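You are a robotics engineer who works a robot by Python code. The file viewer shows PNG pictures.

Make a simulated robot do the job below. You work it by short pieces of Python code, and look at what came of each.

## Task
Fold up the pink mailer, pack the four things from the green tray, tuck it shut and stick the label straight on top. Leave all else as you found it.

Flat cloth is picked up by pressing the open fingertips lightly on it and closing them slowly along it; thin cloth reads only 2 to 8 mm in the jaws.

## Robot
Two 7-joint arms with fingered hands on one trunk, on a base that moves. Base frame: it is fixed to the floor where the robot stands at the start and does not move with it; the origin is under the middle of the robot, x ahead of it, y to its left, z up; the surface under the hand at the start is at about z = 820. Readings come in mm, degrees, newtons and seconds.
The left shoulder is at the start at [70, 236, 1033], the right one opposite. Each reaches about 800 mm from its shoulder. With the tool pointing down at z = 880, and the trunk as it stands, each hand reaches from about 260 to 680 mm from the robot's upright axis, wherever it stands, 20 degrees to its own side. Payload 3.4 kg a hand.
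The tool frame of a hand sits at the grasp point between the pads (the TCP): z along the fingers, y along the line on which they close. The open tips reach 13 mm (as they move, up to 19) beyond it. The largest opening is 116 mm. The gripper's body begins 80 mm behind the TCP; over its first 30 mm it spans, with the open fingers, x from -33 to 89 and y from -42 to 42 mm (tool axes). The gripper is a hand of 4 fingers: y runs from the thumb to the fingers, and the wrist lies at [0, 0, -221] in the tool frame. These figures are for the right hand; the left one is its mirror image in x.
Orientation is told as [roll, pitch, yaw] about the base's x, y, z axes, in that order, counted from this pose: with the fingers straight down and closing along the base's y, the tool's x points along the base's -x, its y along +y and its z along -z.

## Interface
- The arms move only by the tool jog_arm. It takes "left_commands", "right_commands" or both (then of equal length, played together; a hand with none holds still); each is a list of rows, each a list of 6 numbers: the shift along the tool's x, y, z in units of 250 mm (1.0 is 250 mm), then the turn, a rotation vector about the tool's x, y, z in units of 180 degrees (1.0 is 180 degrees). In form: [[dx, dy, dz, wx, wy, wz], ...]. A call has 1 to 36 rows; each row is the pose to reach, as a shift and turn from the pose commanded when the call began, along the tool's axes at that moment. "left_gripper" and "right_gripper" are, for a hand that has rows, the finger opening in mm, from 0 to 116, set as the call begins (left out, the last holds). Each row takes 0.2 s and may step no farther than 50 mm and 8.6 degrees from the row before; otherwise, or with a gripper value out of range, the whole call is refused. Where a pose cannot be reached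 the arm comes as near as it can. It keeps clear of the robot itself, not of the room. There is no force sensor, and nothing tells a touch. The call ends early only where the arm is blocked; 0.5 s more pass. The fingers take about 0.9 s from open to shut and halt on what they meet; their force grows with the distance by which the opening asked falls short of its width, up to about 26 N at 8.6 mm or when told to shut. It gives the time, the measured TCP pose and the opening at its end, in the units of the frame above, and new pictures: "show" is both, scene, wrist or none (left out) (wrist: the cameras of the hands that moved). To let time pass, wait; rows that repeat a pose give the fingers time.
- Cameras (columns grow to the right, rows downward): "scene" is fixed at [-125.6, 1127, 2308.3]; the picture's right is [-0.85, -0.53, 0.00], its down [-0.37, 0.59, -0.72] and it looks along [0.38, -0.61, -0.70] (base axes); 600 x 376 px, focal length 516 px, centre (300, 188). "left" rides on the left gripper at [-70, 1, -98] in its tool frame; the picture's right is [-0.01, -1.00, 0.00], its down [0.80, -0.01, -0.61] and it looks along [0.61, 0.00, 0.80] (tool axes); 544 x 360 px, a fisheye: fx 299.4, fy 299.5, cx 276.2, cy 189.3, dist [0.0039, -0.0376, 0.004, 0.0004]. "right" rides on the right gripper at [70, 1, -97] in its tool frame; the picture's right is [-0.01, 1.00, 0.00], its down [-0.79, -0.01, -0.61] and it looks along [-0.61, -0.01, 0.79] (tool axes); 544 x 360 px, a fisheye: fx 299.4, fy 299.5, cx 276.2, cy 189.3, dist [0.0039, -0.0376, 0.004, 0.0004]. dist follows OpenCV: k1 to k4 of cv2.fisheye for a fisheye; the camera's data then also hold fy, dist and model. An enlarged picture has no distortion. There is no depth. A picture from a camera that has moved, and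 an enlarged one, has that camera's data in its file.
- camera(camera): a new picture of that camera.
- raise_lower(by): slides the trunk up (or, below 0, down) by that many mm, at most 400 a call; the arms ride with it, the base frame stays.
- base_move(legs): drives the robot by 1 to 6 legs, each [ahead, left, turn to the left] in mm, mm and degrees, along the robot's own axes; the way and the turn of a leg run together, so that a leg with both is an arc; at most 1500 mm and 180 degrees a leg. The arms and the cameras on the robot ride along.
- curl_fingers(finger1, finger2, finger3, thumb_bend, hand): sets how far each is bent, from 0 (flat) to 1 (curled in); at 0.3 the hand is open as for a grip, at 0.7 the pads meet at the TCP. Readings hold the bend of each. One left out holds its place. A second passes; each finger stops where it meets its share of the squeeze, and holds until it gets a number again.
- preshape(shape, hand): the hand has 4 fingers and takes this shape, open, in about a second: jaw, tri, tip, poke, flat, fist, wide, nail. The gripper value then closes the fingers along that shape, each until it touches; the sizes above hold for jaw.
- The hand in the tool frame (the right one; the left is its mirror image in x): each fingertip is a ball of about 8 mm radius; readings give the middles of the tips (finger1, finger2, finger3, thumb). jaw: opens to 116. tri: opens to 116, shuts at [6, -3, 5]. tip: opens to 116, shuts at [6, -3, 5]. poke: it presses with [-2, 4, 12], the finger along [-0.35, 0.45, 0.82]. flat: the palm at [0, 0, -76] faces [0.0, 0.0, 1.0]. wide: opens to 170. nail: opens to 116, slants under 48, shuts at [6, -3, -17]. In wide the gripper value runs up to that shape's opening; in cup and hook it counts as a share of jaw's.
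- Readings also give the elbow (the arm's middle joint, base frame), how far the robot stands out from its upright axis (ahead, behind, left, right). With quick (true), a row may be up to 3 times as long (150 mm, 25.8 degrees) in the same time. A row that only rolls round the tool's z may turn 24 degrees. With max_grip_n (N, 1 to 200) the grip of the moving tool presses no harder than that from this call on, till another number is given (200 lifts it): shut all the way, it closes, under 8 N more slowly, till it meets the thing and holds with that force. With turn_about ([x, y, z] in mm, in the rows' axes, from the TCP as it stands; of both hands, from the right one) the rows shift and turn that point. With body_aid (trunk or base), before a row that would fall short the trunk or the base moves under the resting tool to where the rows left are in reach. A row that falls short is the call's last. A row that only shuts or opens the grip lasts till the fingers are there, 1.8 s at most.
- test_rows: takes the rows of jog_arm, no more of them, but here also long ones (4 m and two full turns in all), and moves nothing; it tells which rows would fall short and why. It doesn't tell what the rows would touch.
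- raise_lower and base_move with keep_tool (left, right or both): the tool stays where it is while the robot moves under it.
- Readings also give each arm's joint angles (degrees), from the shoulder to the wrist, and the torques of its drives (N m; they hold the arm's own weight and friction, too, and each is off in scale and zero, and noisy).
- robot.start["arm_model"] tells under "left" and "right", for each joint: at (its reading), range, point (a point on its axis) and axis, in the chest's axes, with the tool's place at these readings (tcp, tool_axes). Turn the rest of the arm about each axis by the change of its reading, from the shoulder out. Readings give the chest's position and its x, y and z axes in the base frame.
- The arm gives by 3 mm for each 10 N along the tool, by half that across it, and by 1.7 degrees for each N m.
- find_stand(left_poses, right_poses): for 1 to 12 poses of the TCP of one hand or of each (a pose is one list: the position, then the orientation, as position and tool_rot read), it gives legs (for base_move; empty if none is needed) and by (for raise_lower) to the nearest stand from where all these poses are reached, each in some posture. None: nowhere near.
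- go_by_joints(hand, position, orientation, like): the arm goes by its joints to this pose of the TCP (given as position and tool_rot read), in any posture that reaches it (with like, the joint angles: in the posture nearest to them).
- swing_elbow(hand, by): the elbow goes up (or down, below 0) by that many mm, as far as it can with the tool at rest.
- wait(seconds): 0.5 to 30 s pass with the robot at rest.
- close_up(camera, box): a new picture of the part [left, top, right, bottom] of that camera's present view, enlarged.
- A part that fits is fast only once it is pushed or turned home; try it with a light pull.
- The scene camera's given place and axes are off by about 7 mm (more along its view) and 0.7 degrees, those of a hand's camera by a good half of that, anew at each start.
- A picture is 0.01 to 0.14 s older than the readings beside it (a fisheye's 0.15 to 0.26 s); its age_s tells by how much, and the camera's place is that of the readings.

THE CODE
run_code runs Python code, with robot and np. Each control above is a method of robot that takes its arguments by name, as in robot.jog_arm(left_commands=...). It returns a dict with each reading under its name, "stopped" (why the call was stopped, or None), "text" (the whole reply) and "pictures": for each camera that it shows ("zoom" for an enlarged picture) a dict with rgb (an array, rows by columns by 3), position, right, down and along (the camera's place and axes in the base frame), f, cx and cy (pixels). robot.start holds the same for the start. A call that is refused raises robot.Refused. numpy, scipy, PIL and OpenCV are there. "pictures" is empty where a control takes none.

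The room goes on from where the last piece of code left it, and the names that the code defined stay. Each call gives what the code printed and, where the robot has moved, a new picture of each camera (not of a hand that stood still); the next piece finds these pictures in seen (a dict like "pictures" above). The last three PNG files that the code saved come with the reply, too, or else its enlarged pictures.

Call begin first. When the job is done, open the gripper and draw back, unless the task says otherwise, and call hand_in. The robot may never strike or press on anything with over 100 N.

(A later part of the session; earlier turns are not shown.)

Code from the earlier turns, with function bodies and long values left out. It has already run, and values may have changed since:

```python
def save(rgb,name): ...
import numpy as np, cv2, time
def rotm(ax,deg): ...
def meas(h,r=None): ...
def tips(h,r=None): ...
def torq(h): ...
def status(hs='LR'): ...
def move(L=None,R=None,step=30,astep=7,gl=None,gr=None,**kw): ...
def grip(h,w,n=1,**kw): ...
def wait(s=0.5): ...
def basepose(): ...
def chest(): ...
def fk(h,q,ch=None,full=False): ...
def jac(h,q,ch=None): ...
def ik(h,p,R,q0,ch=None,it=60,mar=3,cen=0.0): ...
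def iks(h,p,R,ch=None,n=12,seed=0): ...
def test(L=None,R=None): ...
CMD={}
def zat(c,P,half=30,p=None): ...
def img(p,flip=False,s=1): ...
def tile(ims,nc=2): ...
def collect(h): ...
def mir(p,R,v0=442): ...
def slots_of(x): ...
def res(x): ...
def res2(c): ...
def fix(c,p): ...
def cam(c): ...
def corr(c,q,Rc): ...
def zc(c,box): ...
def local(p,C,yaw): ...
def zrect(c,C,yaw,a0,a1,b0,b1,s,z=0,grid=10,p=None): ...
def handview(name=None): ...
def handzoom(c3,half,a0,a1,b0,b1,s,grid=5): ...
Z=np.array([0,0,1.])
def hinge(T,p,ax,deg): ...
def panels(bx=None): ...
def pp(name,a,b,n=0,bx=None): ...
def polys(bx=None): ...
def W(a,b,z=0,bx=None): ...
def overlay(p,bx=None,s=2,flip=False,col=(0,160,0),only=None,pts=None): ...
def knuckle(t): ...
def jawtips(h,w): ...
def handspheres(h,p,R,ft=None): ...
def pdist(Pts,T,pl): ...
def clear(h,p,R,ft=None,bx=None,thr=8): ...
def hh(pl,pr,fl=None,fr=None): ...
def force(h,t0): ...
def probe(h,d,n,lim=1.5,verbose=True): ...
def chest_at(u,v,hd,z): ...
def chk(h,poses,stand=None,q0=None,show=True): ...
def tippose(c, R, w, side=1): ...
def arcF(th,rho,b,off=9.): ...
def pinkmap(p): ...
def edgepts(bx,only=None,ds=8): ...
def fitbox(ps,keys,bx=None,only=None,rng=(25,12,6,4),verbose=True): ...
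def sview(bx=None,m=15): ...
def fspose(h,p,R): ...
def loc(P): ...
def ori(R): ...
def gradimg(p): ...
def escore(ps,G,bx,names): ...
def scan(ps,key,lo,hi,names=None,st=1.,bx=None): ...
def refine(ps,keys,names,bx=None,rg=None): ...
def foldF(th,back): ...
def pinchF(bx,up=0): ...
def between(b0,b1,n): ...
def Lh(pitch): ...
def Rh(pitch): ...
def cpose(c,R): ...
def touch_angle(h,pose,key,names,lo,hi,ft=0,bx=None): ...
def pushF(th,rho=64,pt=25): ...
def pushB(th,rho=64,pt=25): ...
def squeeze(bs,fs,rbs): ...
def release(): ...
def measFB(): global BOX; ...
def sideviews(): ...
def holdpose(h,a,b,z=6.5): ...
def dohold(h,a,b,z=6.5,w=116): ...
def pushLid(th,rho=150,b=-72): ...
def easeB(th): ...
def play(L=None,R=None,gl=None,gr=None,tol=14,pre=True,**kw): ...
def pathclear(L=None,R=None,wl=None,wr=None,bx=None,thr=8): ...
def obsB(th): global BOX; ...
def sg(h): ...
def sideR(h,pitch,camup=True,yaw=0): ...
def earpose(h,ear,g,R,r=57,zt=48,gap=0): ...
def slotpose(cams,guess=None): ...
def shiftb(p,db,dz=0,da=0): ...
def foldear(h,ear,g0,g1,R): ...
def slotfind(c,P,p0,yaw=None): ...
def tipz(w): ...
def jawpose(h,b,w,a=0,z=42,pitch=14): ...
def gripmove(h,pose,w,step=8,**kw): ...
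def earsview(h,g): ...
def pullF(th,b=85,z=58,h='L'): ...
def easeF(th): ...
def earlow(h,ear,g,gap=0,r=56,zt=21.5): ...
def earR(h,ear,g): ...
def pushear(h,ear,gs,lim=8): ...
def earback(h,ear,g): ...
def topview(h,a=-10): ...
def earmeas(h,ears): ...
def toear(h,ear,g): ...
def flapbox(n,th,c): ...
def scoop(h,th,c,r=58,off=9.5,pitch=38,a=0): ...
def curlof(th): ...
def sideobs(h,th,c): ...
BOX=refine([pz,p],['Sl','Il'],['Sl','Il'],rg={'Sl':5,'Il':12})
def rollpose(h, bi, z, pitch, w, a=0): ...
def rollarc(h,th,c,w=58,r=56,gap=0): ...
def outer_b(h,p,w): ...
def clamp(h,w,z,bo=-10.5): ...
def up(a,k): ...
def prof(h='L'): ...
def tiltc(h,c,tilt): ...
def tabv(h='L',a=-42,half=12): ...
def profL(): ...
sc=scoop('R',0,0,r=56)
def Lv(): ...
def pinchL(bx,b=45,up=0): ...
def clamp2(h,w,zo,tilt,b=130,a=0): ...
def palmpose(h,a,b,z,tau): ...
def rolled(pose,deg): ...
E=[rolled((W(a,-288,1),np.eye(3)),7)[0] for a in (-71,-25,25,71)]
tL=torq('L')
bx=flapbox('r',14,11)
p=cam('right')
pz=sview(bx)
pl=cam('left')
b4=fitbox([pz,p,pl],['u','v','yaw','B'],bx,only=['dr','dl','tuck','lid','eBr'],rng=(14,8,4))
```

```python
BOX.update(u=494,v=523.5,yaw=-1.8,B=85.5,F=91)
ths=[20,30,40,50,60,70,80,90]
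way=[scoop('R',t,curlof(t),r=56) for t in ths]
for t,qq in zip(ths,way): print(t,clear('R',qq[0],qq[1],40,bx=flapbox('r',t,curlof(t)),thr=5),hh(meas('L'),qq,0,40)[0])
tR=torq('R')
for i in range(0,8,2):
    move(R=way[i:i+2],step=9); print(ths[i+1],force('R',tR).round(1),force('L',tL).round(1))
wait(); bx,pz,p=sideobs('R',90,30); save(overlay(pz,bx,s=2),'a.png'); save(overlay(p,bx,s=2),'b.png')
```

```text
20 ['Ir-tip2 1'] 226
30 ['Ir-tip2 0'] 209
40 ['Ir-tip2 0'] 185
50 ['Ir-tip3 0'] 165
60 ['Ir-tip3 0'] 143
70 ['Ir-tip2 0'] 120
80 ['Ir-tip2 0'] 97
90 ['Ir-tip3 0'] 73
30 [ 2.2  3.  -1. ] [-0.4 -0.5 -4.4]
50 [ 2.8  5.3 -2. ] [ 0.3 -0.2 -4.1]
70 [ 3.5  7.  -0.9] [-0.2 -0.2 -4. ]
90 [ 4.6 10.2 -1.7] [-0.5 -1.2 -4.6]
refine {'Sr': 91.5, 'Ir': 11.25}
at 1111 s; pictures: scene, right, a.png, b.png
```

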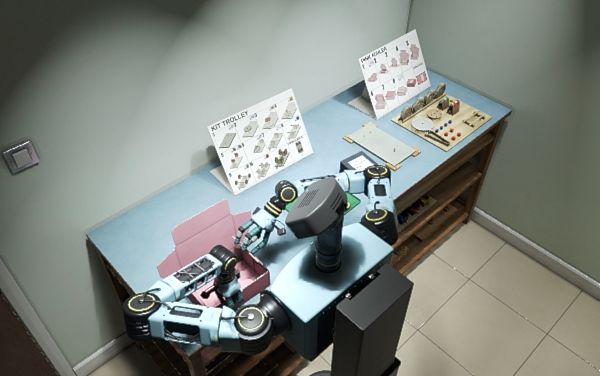

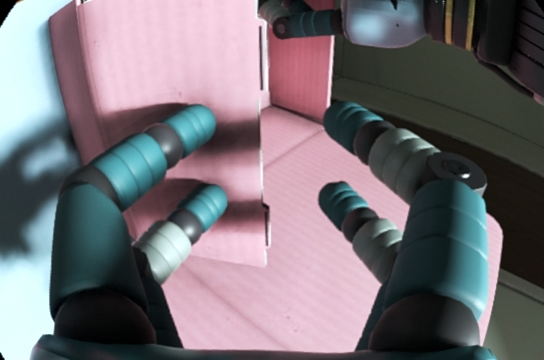

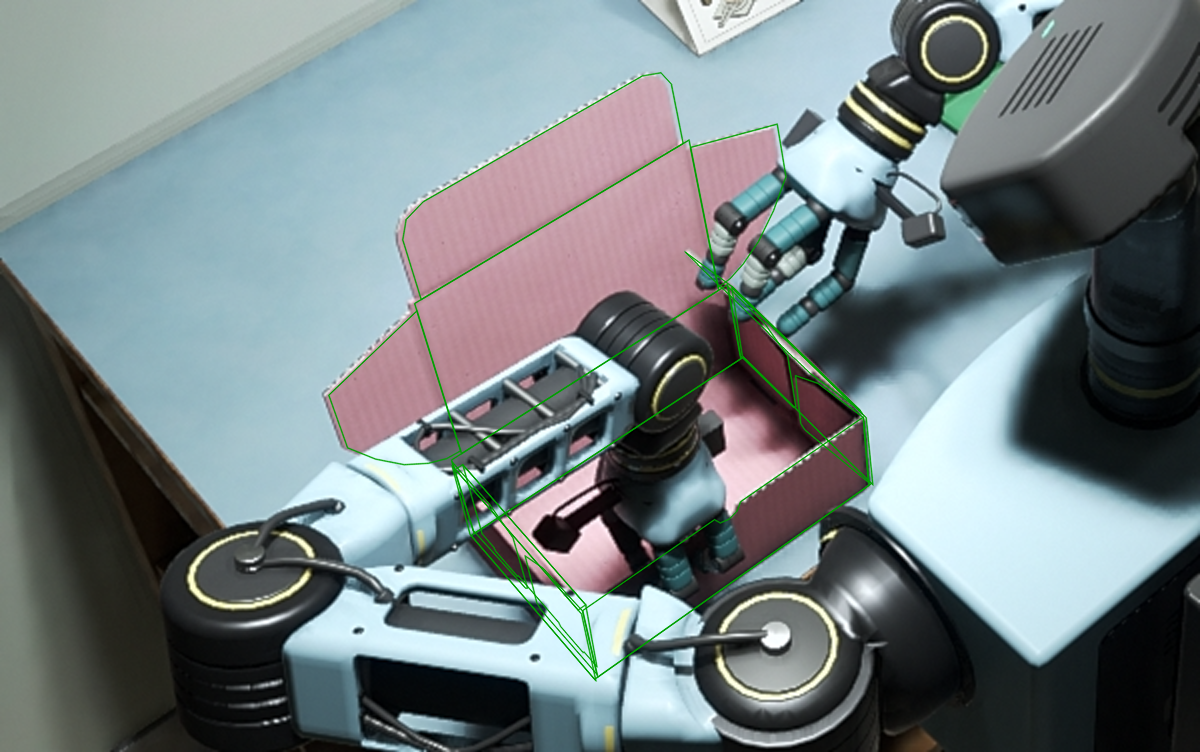

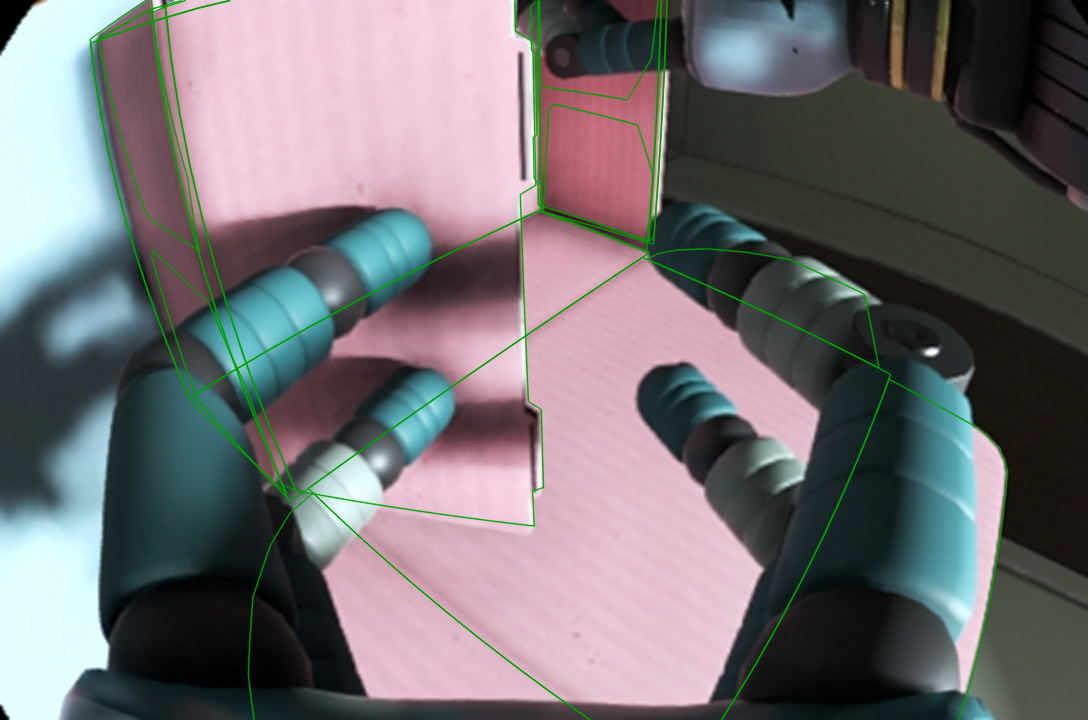

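```python
move(R=[scoop('R',t,c,r=56) for t,c in [(80,22),(70,13),(60,4),(52,0)]],step=9)
qq=CMD['R']; move(R=[shiftb(qq,-6,-4),shiftb(qq,-36,34),shiftb(qq,-70,50)],step=12); wait()
move(L=pinchL(BOX,up=1),step=2); grip('L',40,2,max_grip_n=200); wait(0.5)
move(L=(W(-77,45,125),Lv()),step=15); move(L=(W(-6,45,125),Lv()),gl=76,step=20); wait()
bx=flapbox('r',56,0); bx['F']=89; p=cam('right'); pl=cam('left'); pz=sview(bx)
bx['Sr']=scan([pz,p],'Sr',40,75,names=['Sr','Ir'],bx=bx)
b4=fitbox([pz,p,pl],['u','v','yaw','B','Sr'],bx,only=['dr','dl','tuck','lid','Sr','Ir'],rng=(8,5,4))
save(overlay(p,b4,s=2),'b.png');  save(overlay(pz,b4,s=2),'a.png'); save(overlay(pl,b4,s=2),'c.png')
```

```text
scan Sr 59.0 peak 25.9 med 17.7
fit {'u': 489.55, 'v': 524.78, 'yaw': -1.52, 'B': 84.91, 'Sr': 60.16} n 198 med 0.77 inl 0.65
at 1123 s; pictures: scene, right, left, b.png, a.png, c.png
```

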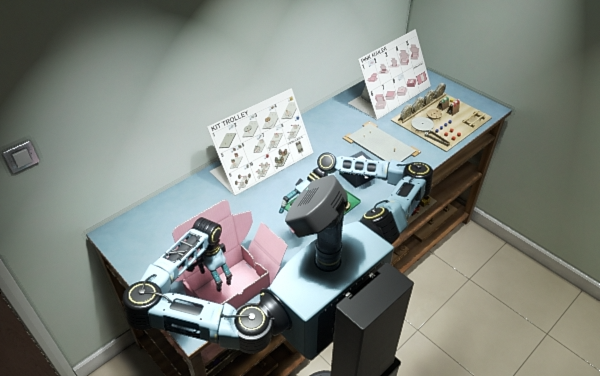

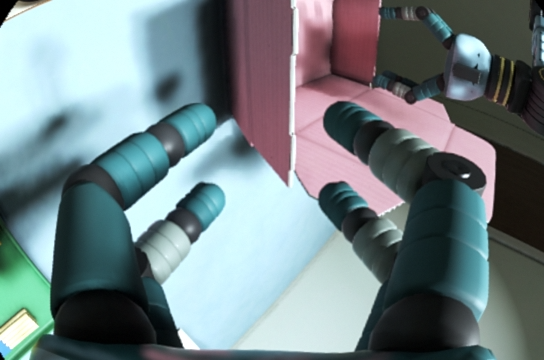

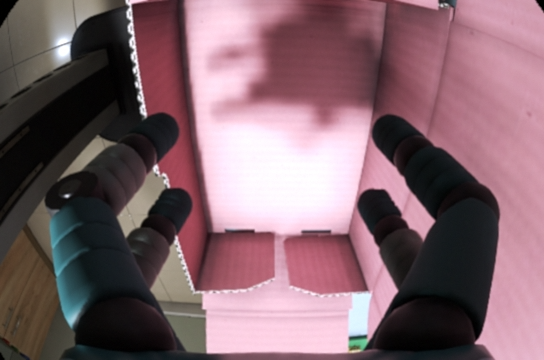

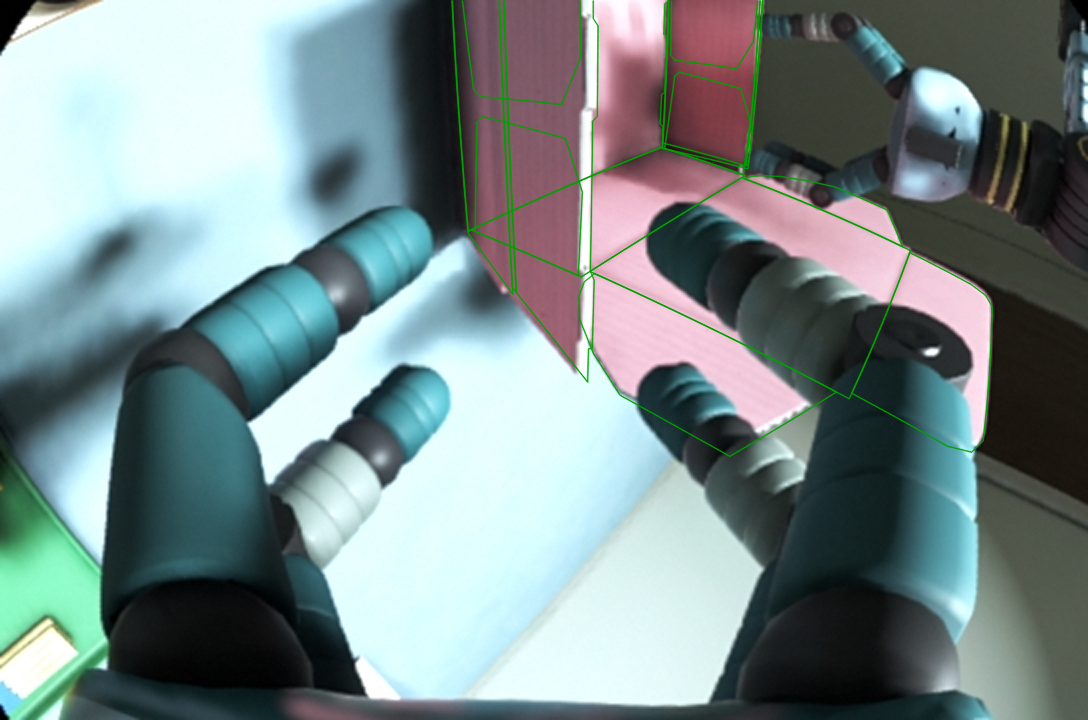

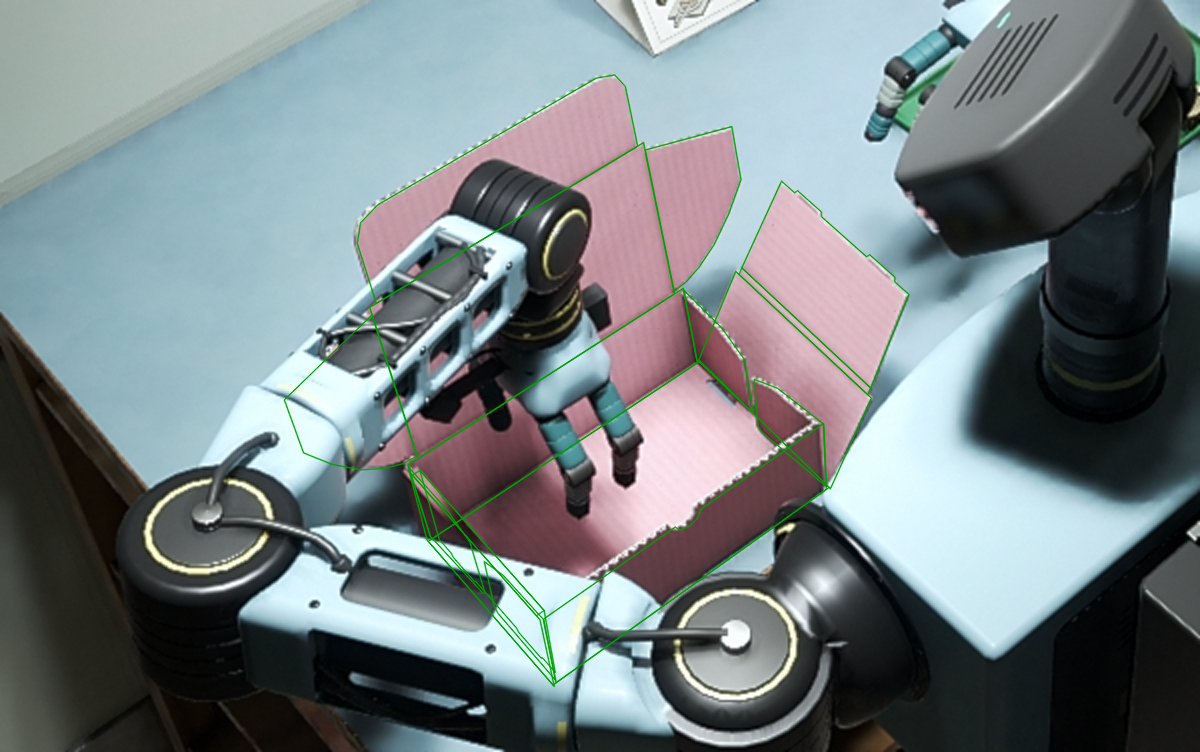

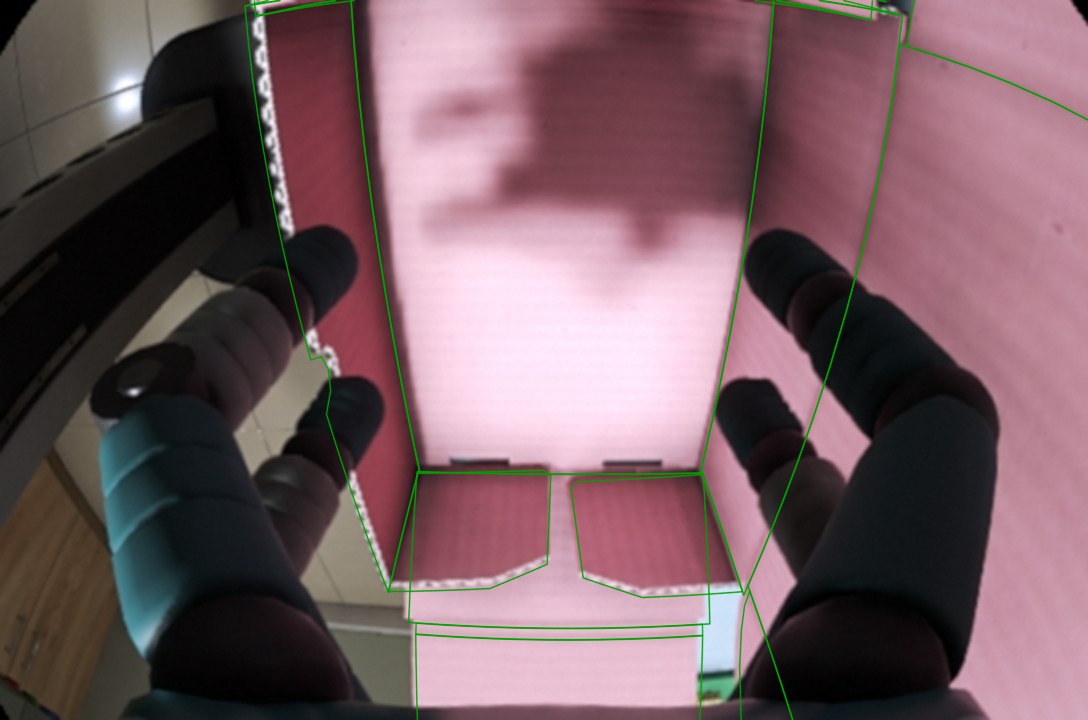

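```python
BOX.update(u=489.7,v=525.2,yaw=-1.5,B=85.2,F=89.3,Sr=60,Mr=0,Ir=0,eFr=94,eBr=91)
print(clear('L',W(-2,38,15),Lv(),76,thr=10))
move(L=(W(-2,38,110),Lv()),step=15); move(L=(W(-2,38,30),Lv()),step=15); wait(); tL=torq('L')
move(L=(W(-2,38,9),Lv()),step=4); wait(); print(force('L',tL).round(1)); status()
seq=[(60,0,48),(66,4,49),(73,9,50),(81,16,51),(90,25,52),(90,40,54),(90,55,56),(90,70,58)]
way=[rollarc('R',t,c,58,r) for t,c,r in seq]
for (t,c,r),qq in zip(seq,way): print(t,c,loc(qq[0]).round(),clear('R',qq[0],qq[1],58,bx=flapbox('r',t,c),thr=5),hh(meas('L'),qq,76,58)[0])
for qq in [rollpose('R',60.5,z,75,58) for z in (106,90,76)]: print(loc(qq[0]).round(),hh(meas('L'),qq,76,58)[0])
pre=[shiftb(rollarc('R',60,0,58,48,gap=50),0,0),rollarc('R',60,0,58,48,gap=12)]
pathclear(R=pre,bx=BOX); chk('R',pre+way)
```

```text
['base-tip0 0', 'F-dist0 10', 'table-tip0 2']
[  0.3  -1.6 -18.9]
L p [488.3 563.2 835.3] err [-0.4 -0.   6.3] aerr 0.2 z [ 0. -0. -1.] y [-1.    0.02 -0.  ] w 74.0 q [  84.   36. -108.  105.   80.  -70. -110.]
R p [ 482.3  249.5 1004.7] err [-3.2 -0.8  1.1] aerr 0.3 z [ 0.03  0.79 -0.61] y [0.02 0.61 0.79] w 38.1 q [ 57.  81. -64. 112. 132. -62. -73.]
60 0 [  -0. -221.   85.] ['Ir-tip1 1'] 194
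66 4 [  -0. -211.  100.] ['Ir-tip1 1'] 179
73 9 [  -0. -196.  115.] ['Ir-tip1 1'] 158
81 16 [   0. -173.  131.] ['Ir-tip0 1'] 120
90 25 [  -0. -143.  135.] ['Ir-tip1 1'] 85
90 40 [  -0. -128.  131.] ['Ir-tip1 1'] 73
90 55 [  -0. -115.  124.] ['Ir-tip0 1'] 64
90 70 [  -0. -103.  112.] ['Ir-tip1 1'] 59
[ -0. -97. 101.] 52
[ -0. -97.  85.] 53
[ -0. -97.  71.] 52
pathclear n 12 {} hands (209, 'body', 'tip1', 11)
R [483. 261. 880.] e 0 0 q [ 15.  61. -33.  99. 119. -64. -85.] mar 45 d 421 wrist/chest [ 413. -375. -197.] elb [ 195.  -21. 1061.]
R [484. 294. 899.] e 0 0 q [ 11.  52. -23. 103. 107. -69. -74.] mar 41 d 403 wrist/chest [ 413. -342. -178.] elb [ 193.    1. 1026.]
R [484. 304. 905.] e 0 0 q [ 11.  49. -21. 105. 104. -71. -72.] mar 39 d 398 wrist/chest [ 414. -332. -173.] elb [ 194.   10. 1017.]
R [484. 315. 920.] e 0 0 q [ 21.  55. -31. 111.  97. -69. -59.] mar 33 d 374 wrist/chest [ 415. -298. -127.] elb [ 218.   -4. 1045.]
R [485. 330. 935.] e 0 0 q [ 42.  57. -49. 115.  91. -71. -43.] mar 29 d 357 wrist/chest [ 416. -248.  -80.] elb [ 259.   -6. 1081.]
R [485. 352. 951.] e 0 0 q [ 69.  50. -73. 115.  87. -77. -27.] mar 29 d 357 wrist/chest [ 418. -176.  -37.] elb [ 318.   17. 1131.]
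R [486. 382. 955.] e 0 0 q [ 80.  42. -84. 112.  88. -78. -19.] mar 32 d 370 wrist/chest [ 419. -123.  -26.] elb [ 353.   50. 1159.]
R [486. 397. 951.] e 0 0 q [ 81.  39. -86. 111.  88. -77. -17.] mar 33 d 376 wrist/chest [ 419. -108.  -30.] elb [ 361.   61. 1161.]
R [487. 411. 944.] e 0 0 q [ 80.  36. -86. 109.  86. -77. -16.] mar 35 d 382 wrist/chest [420. -95. -37.] elb [ 368.   72. 1157.]
R [487. 422. 932.] e 0 0 q [ 79.  34. -86. 108.  84. -76. -16.] mar 36 d 388 wrist/chest [420. -83. -49.] elb [ 372.   82. 1149.]
at 1128 s; pictures: scene, left
```

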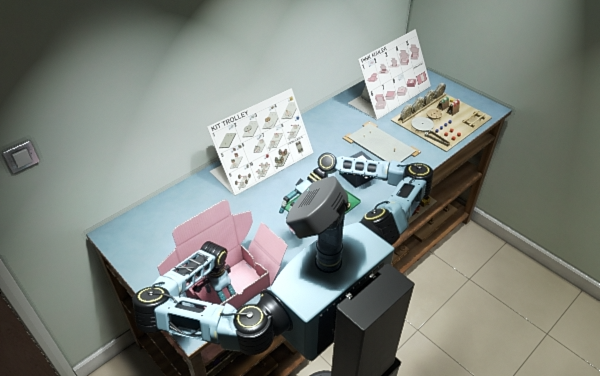

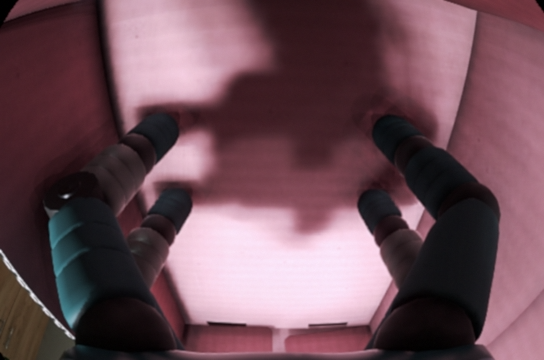

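```python
move(R=pre,gr=58,step=15); wait(); tR=torq('R')
for i in range(0,8,2):
    move(R=way[i:i+2],step=7,astep=5); print(seq[i+1],force('R',tR).round(1),force('L',tL).round(1))
wait(); bx,pz,p=sideobs('R',90,70); save(overlay(pz,bx,s=2),'a.png'); save(overlay(p,bx,s=2),'b.png')
```

```text
(66, 4, 49) [ 2.   2.5 -0.8] [  0.2  -1.3 -22.3]
(81, 16, 51) [4.3 6.3 0.4] [ -1.   -0.4 -22.1]
(90, 40, 54) [4.4 8.6 0.1] [ -1.9   0.5 -20.4]
(90, 70, 58) [ 4.5  8.8 -1.5] [ -0.8  -0.7 -22.8]
refine {'Sr': 90.0, 'Ir': 32.5}
at 1142 s; pictures: scene, right, left, a.png, b.png
```

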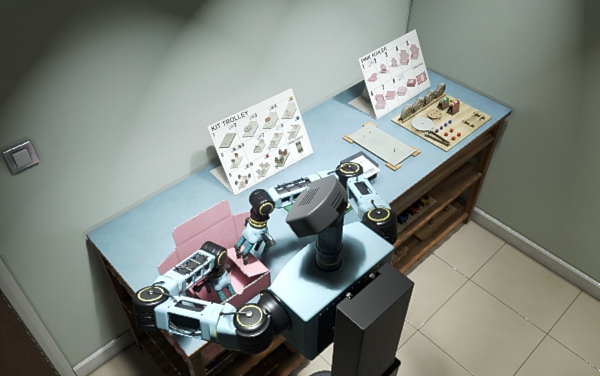

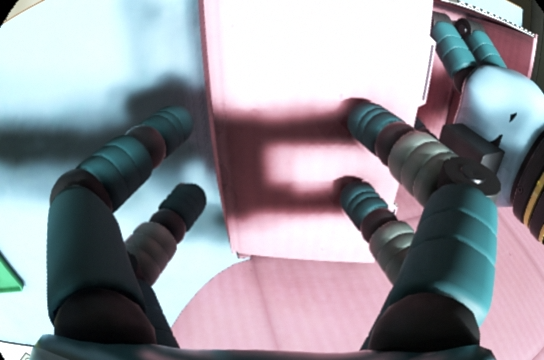

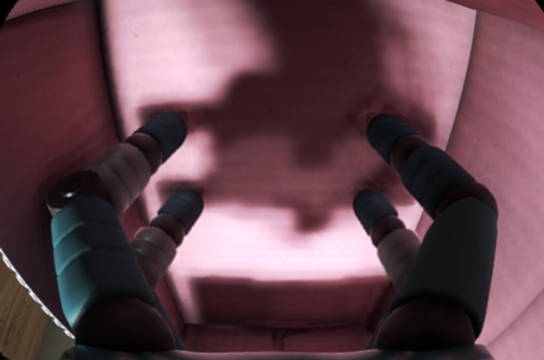

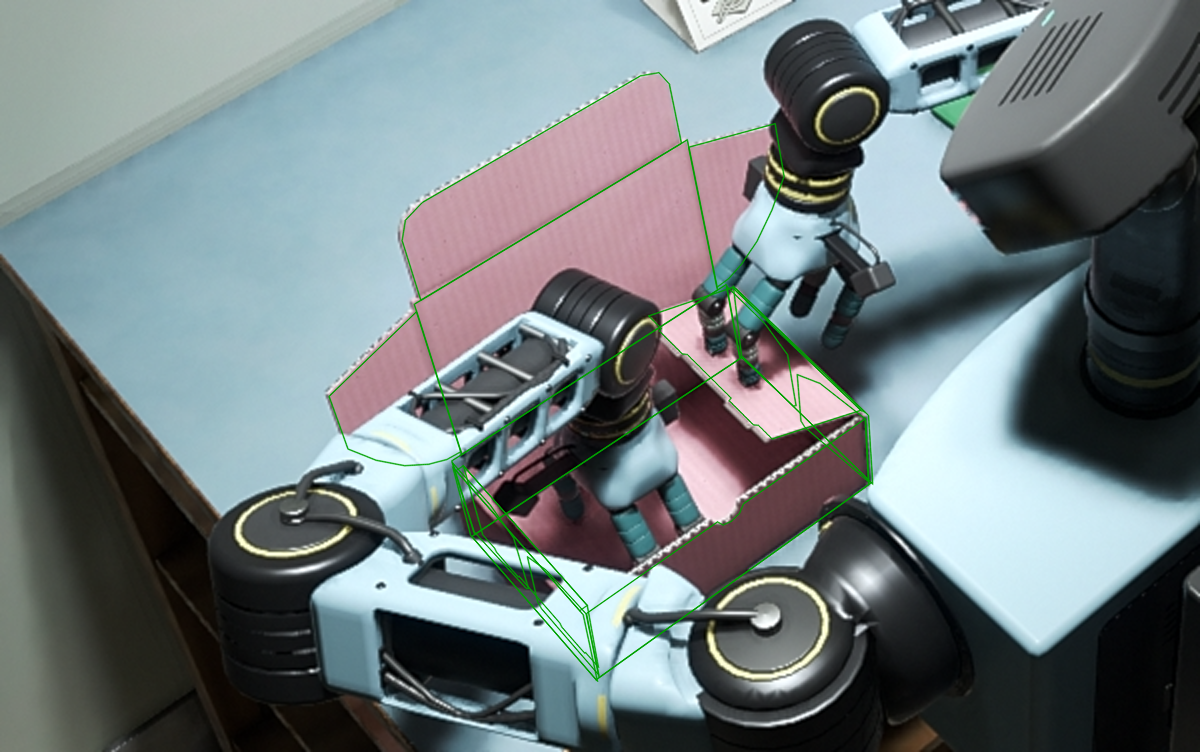

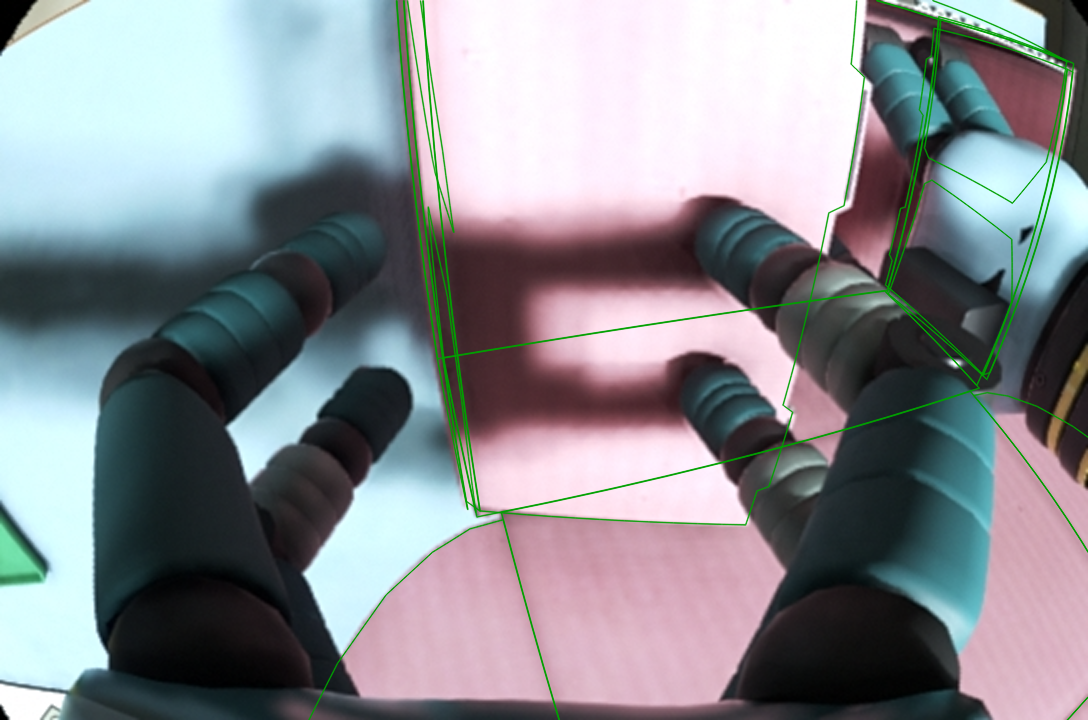

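```python
status()
way=[rollpose('R',60.5,z,75,58) for z in (106,96,86,76)]+[clamp2('R',58,46,19,133)]
move(R=way,step=5,astep=4); print(force('R',tR).round(1))
ims=[]
def prof(h):
    s=zat('scene',W(-74,sg(h)*116,76),half=8); return img(s,s=1)
for w,zo,ti,b in [(52,38,23,132),(42,35,24,131),(32,33,22,130),(22,31,20,130)]:
    move(R=clamp2('R',w,zo,ti,b),gr=w,step=4); wait(0.7)
    T=[loc(t) for t in tips('R')]; print(w,force('R',tR).round(1),((T[0]+T[1])/2).round(1),((T[2]+T[3])/2).round(1))
    ims.append(prof('R'))
status(); save(tile(ims,2),'a.png'); p=cam('right'); save(img(p,s=2),'b.png')
```

```text
L p [487.  561.9 836.6] err [-1.7 -1.3  7.6] aerr 0.2 z [ 0. -0. -1.] y [-1.    0.02 -0.  ] w 68.4 q [  84.   36. -109.  105.   79.  -70. -110.]
R p [485.3 422.3 933.5] err [-1.8  0.1  1.3] aerr 0.4 z [ 0.01  0.26 -0.97] y [0.03 0.97 0.26] w 57.9 q [ 76.  34. -84. 109.  82. -78. -15.]
[ 2.8  6.5 -1.5]
52 [ 3.8  7.9 -2.8] [ -1.  -68.   67.7] [  -0.7 -132.5   39.9]
42 [ 3.9  6.2 -1.7] [ -3.2 -77.5  62.1] [  -2.9 -130.4   37.9]
32 [ 5.2  9.4 -1.2] [ -0.6 -92.8  52.3] [  -0.7 -129.9   38. ]
22 [ 2.4  5.8 -4.4] [ -0.7 -96.7  49.7] [  -0.4 -128.6   38.4]
L p [487.  562.  836.5] err [-1.7 -1.2  7.5] aerr 0.2 z [ 0. -0. -1.] y [-1.    0.02 -0.  ] w 68.8 q [  84.   36. -108.  105.   79.  -70. -110.]
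R p [486.2 410.4 866.6] err [-0.5 -0.9  4.4] aerr 0.4 z [ 0.02  0.34 -0.94] y [0.03 0.94 0.34] w 23.8 q [ 69.  39. -88. 108.  77. -66. -21.]
at 1152 s; pictures: scene, right, a.png, b.png
```

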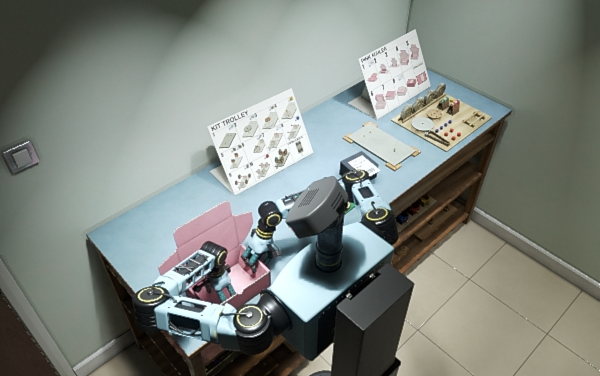

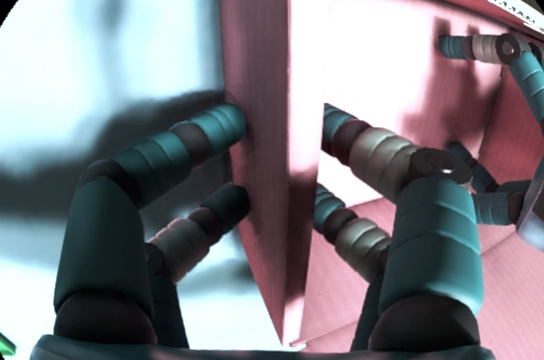

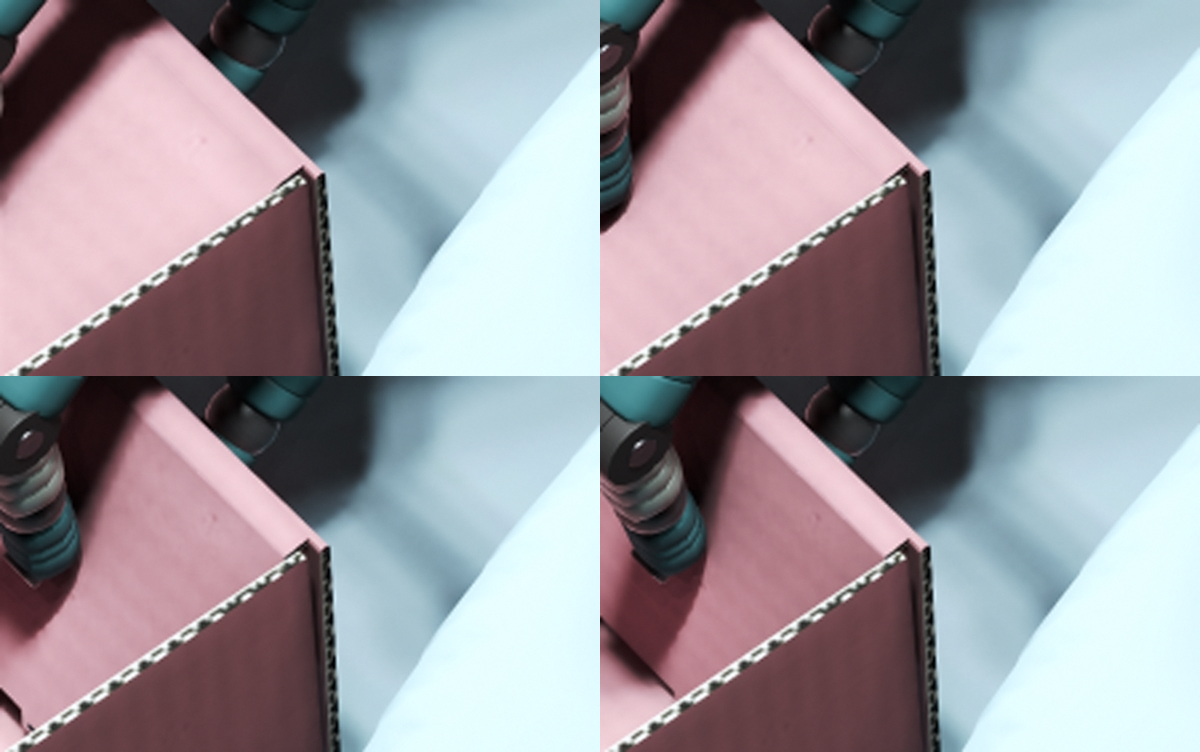

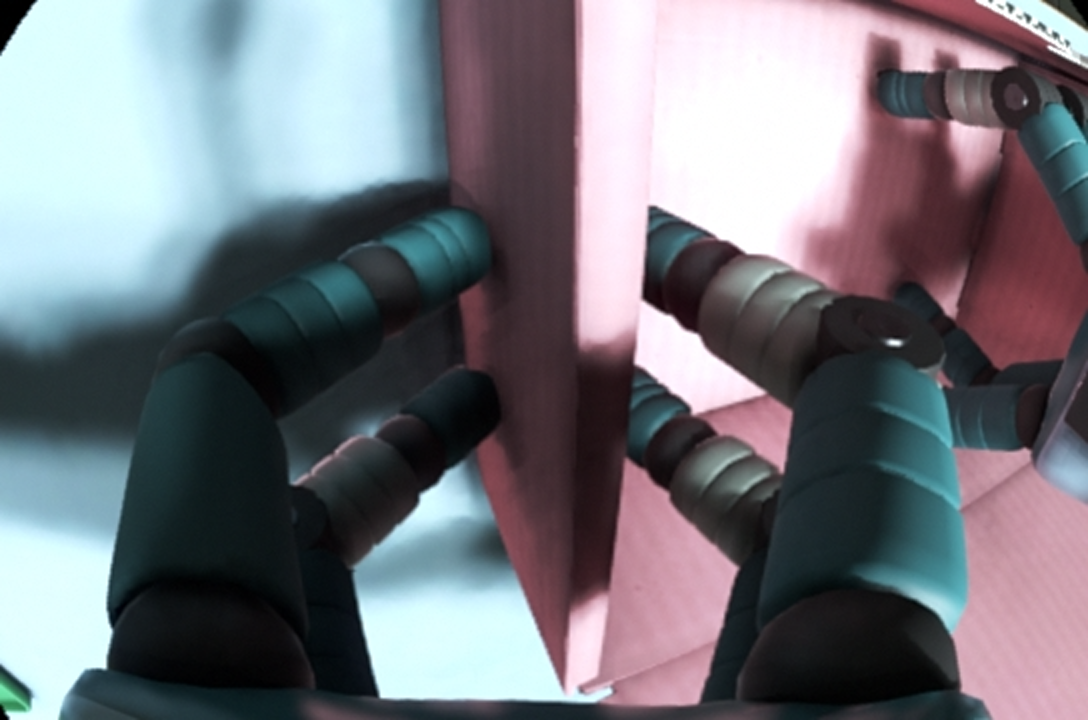

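```python
ims=[tabv('R',-40),tabv('R',40)]
for w,zo,ti,b in [(14,33,14,129.5),(6,34,8,129)]:
    move(R=clamp2('R',w,zo,ti,b),gr=w,step=3,astep=3); wait(0.7)
    T=[loc(t) for t in tips('R')]; print(w,force('R',tR).round(1),((T[0]+T[1])/2).round(1),((T[2]+T[3])/2).round(1))
    ims+=[tabv('R',-40),tabv('R',40)]
status(); save(tile(ims,2),'a.png'); save(prof('R'),'b.png')
```

```text
14 [ 2.3  1.  -5.5] [ -0.5 -98.2  48.5] [  -0.6 -127.7   40.5]
6 [ 2.4 -3.4 -9. ] [ -1.8 -98.7  47.5] [  -1.6 -128.1   42.6]
L p [487.3 563.  835.5] err [-1.4 -0.3  6.5] aerr 0.3 z [ 0. -0. -1.] y [-1.    0.02 -0.  ] w 70.5 q [  84.   36. -108.  105.   79.  -70. -110.]
R p [485.1 410.8 867.1] err [-1.5  4.3  6.6] aerr 1.0 z [ 0.01  0.15 -0.99] y [0.03 0.99 0.15] w 23.1 q [ 72.  32. -90. 104.  75. -76. -15.]
at 1155 s; pictures: scene, right, a.png, b.png
```

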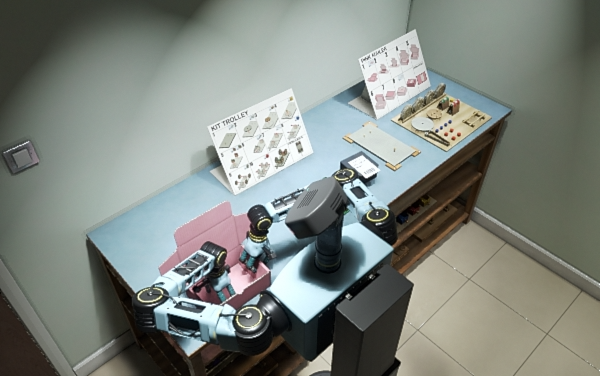

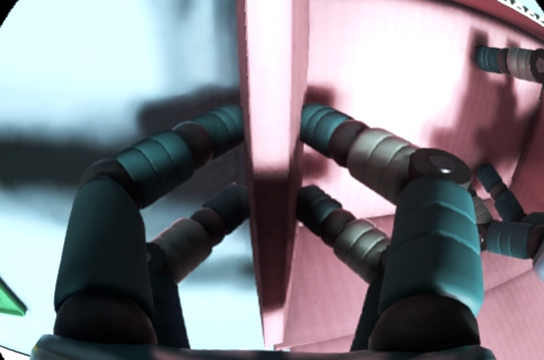

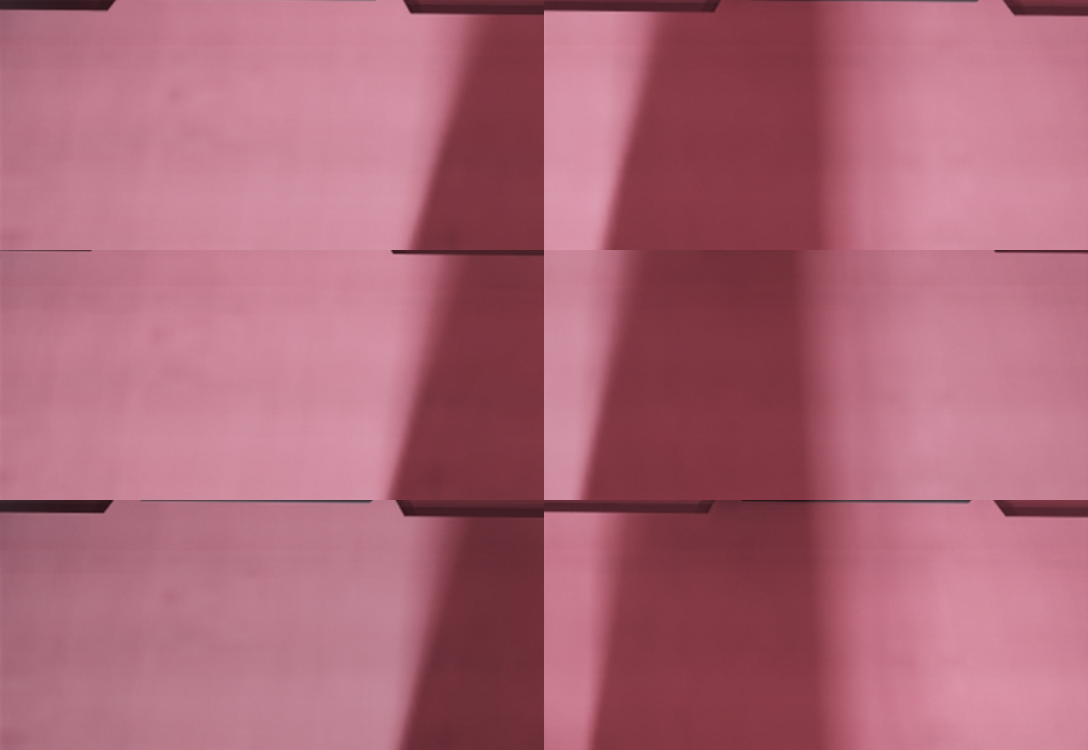

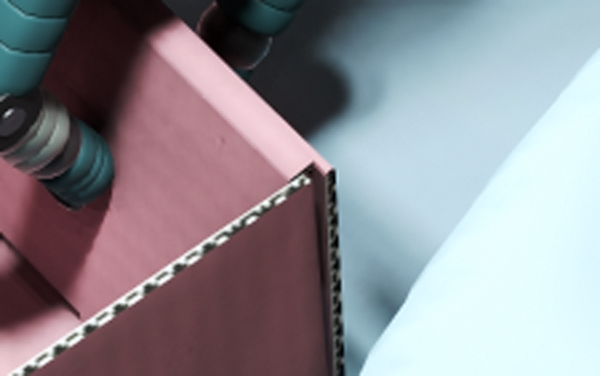

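```python
T=np.mean([loc(t) for t in tips('R')],0); print(T)
Rr=CMD['R'][1]; move(R=cpose(W(0,T[1]-1,T[2]+1),Rr),step=3); wait(); status(); print(force('R',tR).round(1))
pl=cam('left'); z1=zat('left',W(-40,-102,3),half=16,p=pl); save(img(z1,s=1.5),'a.png')
p=cam('right'); z2=zat('right',W(-40,-102,3),half=40,p=p); save(img(z2,s=1.5),'b.png'); print(loc(p['position']),loc(pl['position']))
```

```text
[  -1.71472403 -113.37915944   45.07832747]
L p [487.2 562.9 836.1] err [-1.5 -0.3  7.1] aerr 0.4 z [ 0.   -0.01 -1.  ] y [-1.    0.03 -0.  ] w 70.6 q [  84.   36. -108.  105.   80.  -70. -110.]
R p [485.  411.5 871.2] err [-1.7  1.4  0.2] aerr 0.3 z [ 0.01  0.14 -0.99] y [0.03 0.99 0.14] w 22.9 q [ 73.  31. -90. 104.  76. -77. -15.]
[3.7 4.6 7.4]
[ -64.19351436 -125.00922615  144.11158524] [ -0.93166793 105.96680069 111.61935042]
at 1156 s; pictures: scene, right, a.png, b.png
```

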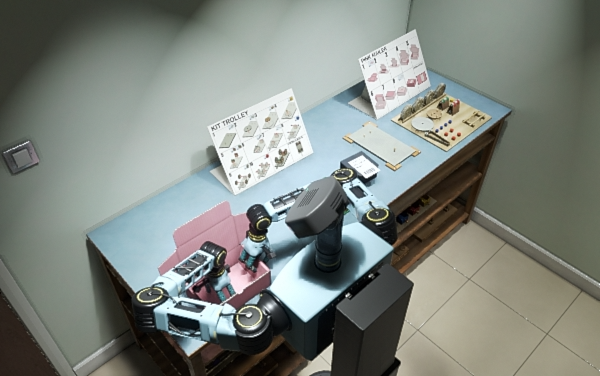

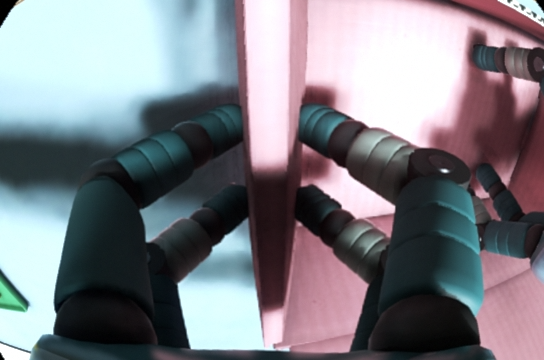

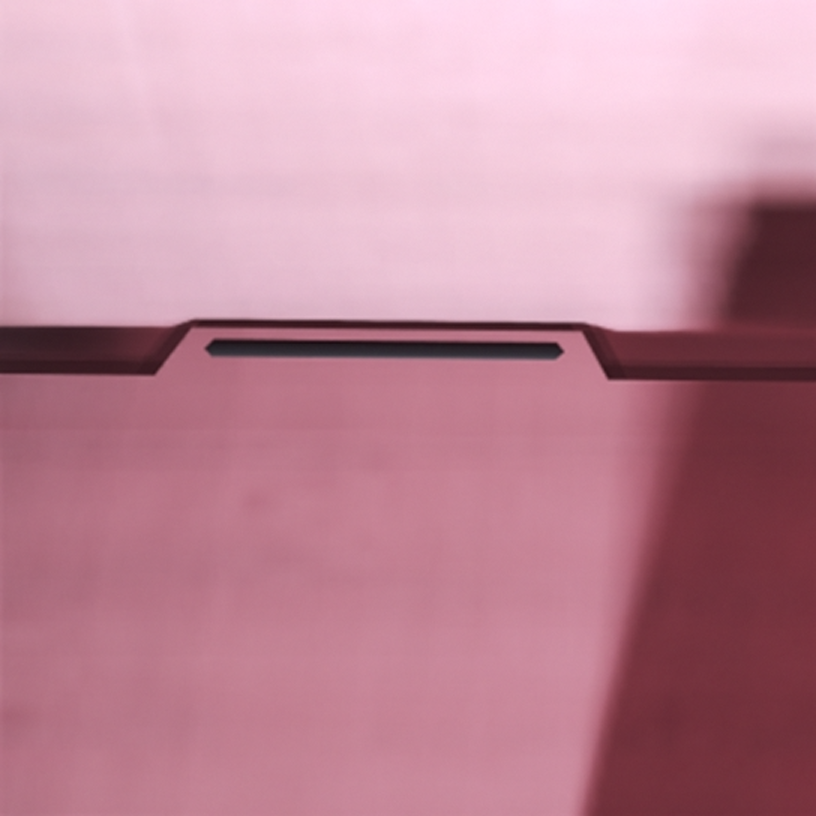

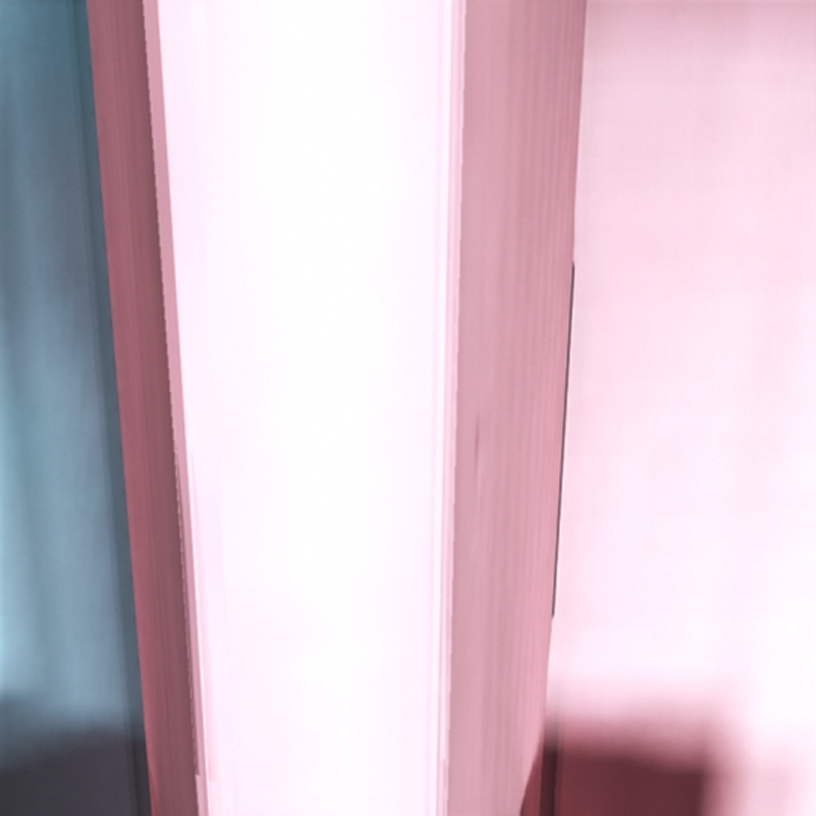

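```python
def tabv(h='L',a=-42,half=12,b=114):
    c='right' if h=='L' else 'left'; p=cam(c); return img(zat(c,W(a,sg(h)*b,3),half=half,p=p),s=1)[120:420]
Rr=sideR('R',88,False)
move(R=cpose(W(0,-111,44),Rr),gr=38,step=3); wait(0.7); status()
move(R=cpose(W(0,-109,25),Rr),step=4); wait(0.5); tR=torq('R'); ims=[tabv('R',-40,16,106)]
print([loc(t).round(1) for t in tips('R')])
for w,b,z in [(20,-112,25),(10,-115.5,26.5),(0,-117,27.5)]:
    move(R=cpose(W(0,b,z),Rr),gr=w,step=3); wait(0.7)
    T=[loc(t) for t in tips('R')]; print(w,force('R',tR).round(1),((T[0]+T[1])/2).round(1),((T[2]+T[3])/2).round(1)); ims.append(tabv('R',-40,16,106))
status(); save(tile(ims,2),'a.png')
```

```text
L p [488.5 561.6 835.9] err [-0.2 -1.6  6.9] aerr 0.2 z [ 0. -0. -1.] y [-1.    0.02 -0.  ] w 70.9 q [  84.   36. -109.  105.   79.  -70. -110.]
R p [485.2 414.6 871.2] err [-1.6  0.5  2.2] aerr 0.1 z [ 0.    0.03 -1.  ] y [0.03 1.   0.03] w 38.2 q [ 75.  26. -92. 101.  75. -82. -12.]
[array([-19.8, -83.8,  28.8]), array([ 17.3, -83.8,  29. ]), array([  17.6, -137.7,   27. ]), array([ -20.1, -137.5,   26.6])]
20 [-0.4  6.4  3.1] [  -1.4 -105.6   28.6] [  -2.2 -128.2   27.8]
10 [-1.   3.3  6.6] [  -1.2 -108.9   30.2] [  -1.5 -128.    28.8]
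0 [-0.5 -0.2  6.9] [  -1.1 -107.6   32.1] [  -1.1 -127.1   30.7]
L p [488.5 563.7 835.2] err [-0.2  0.5  6.2] aerr 0.3 z [-0.   -0.01 -1.  ] y [-1.    0.03  0.  ] w 71.0 q [  84.   36. -108.  105.   79.  -70. -110.]
R p [485.4 408.7 852.3] err [-1.2  0.6 -0.2] aerr 0.4 z [ 0.01  0.03 -1.  ] y [0.03 1.   0.03] w 18.1 q [ 73.  26. -94. 100.  73. -80. -13.]
at 1165 s; pictures: scene, right, a.png
```

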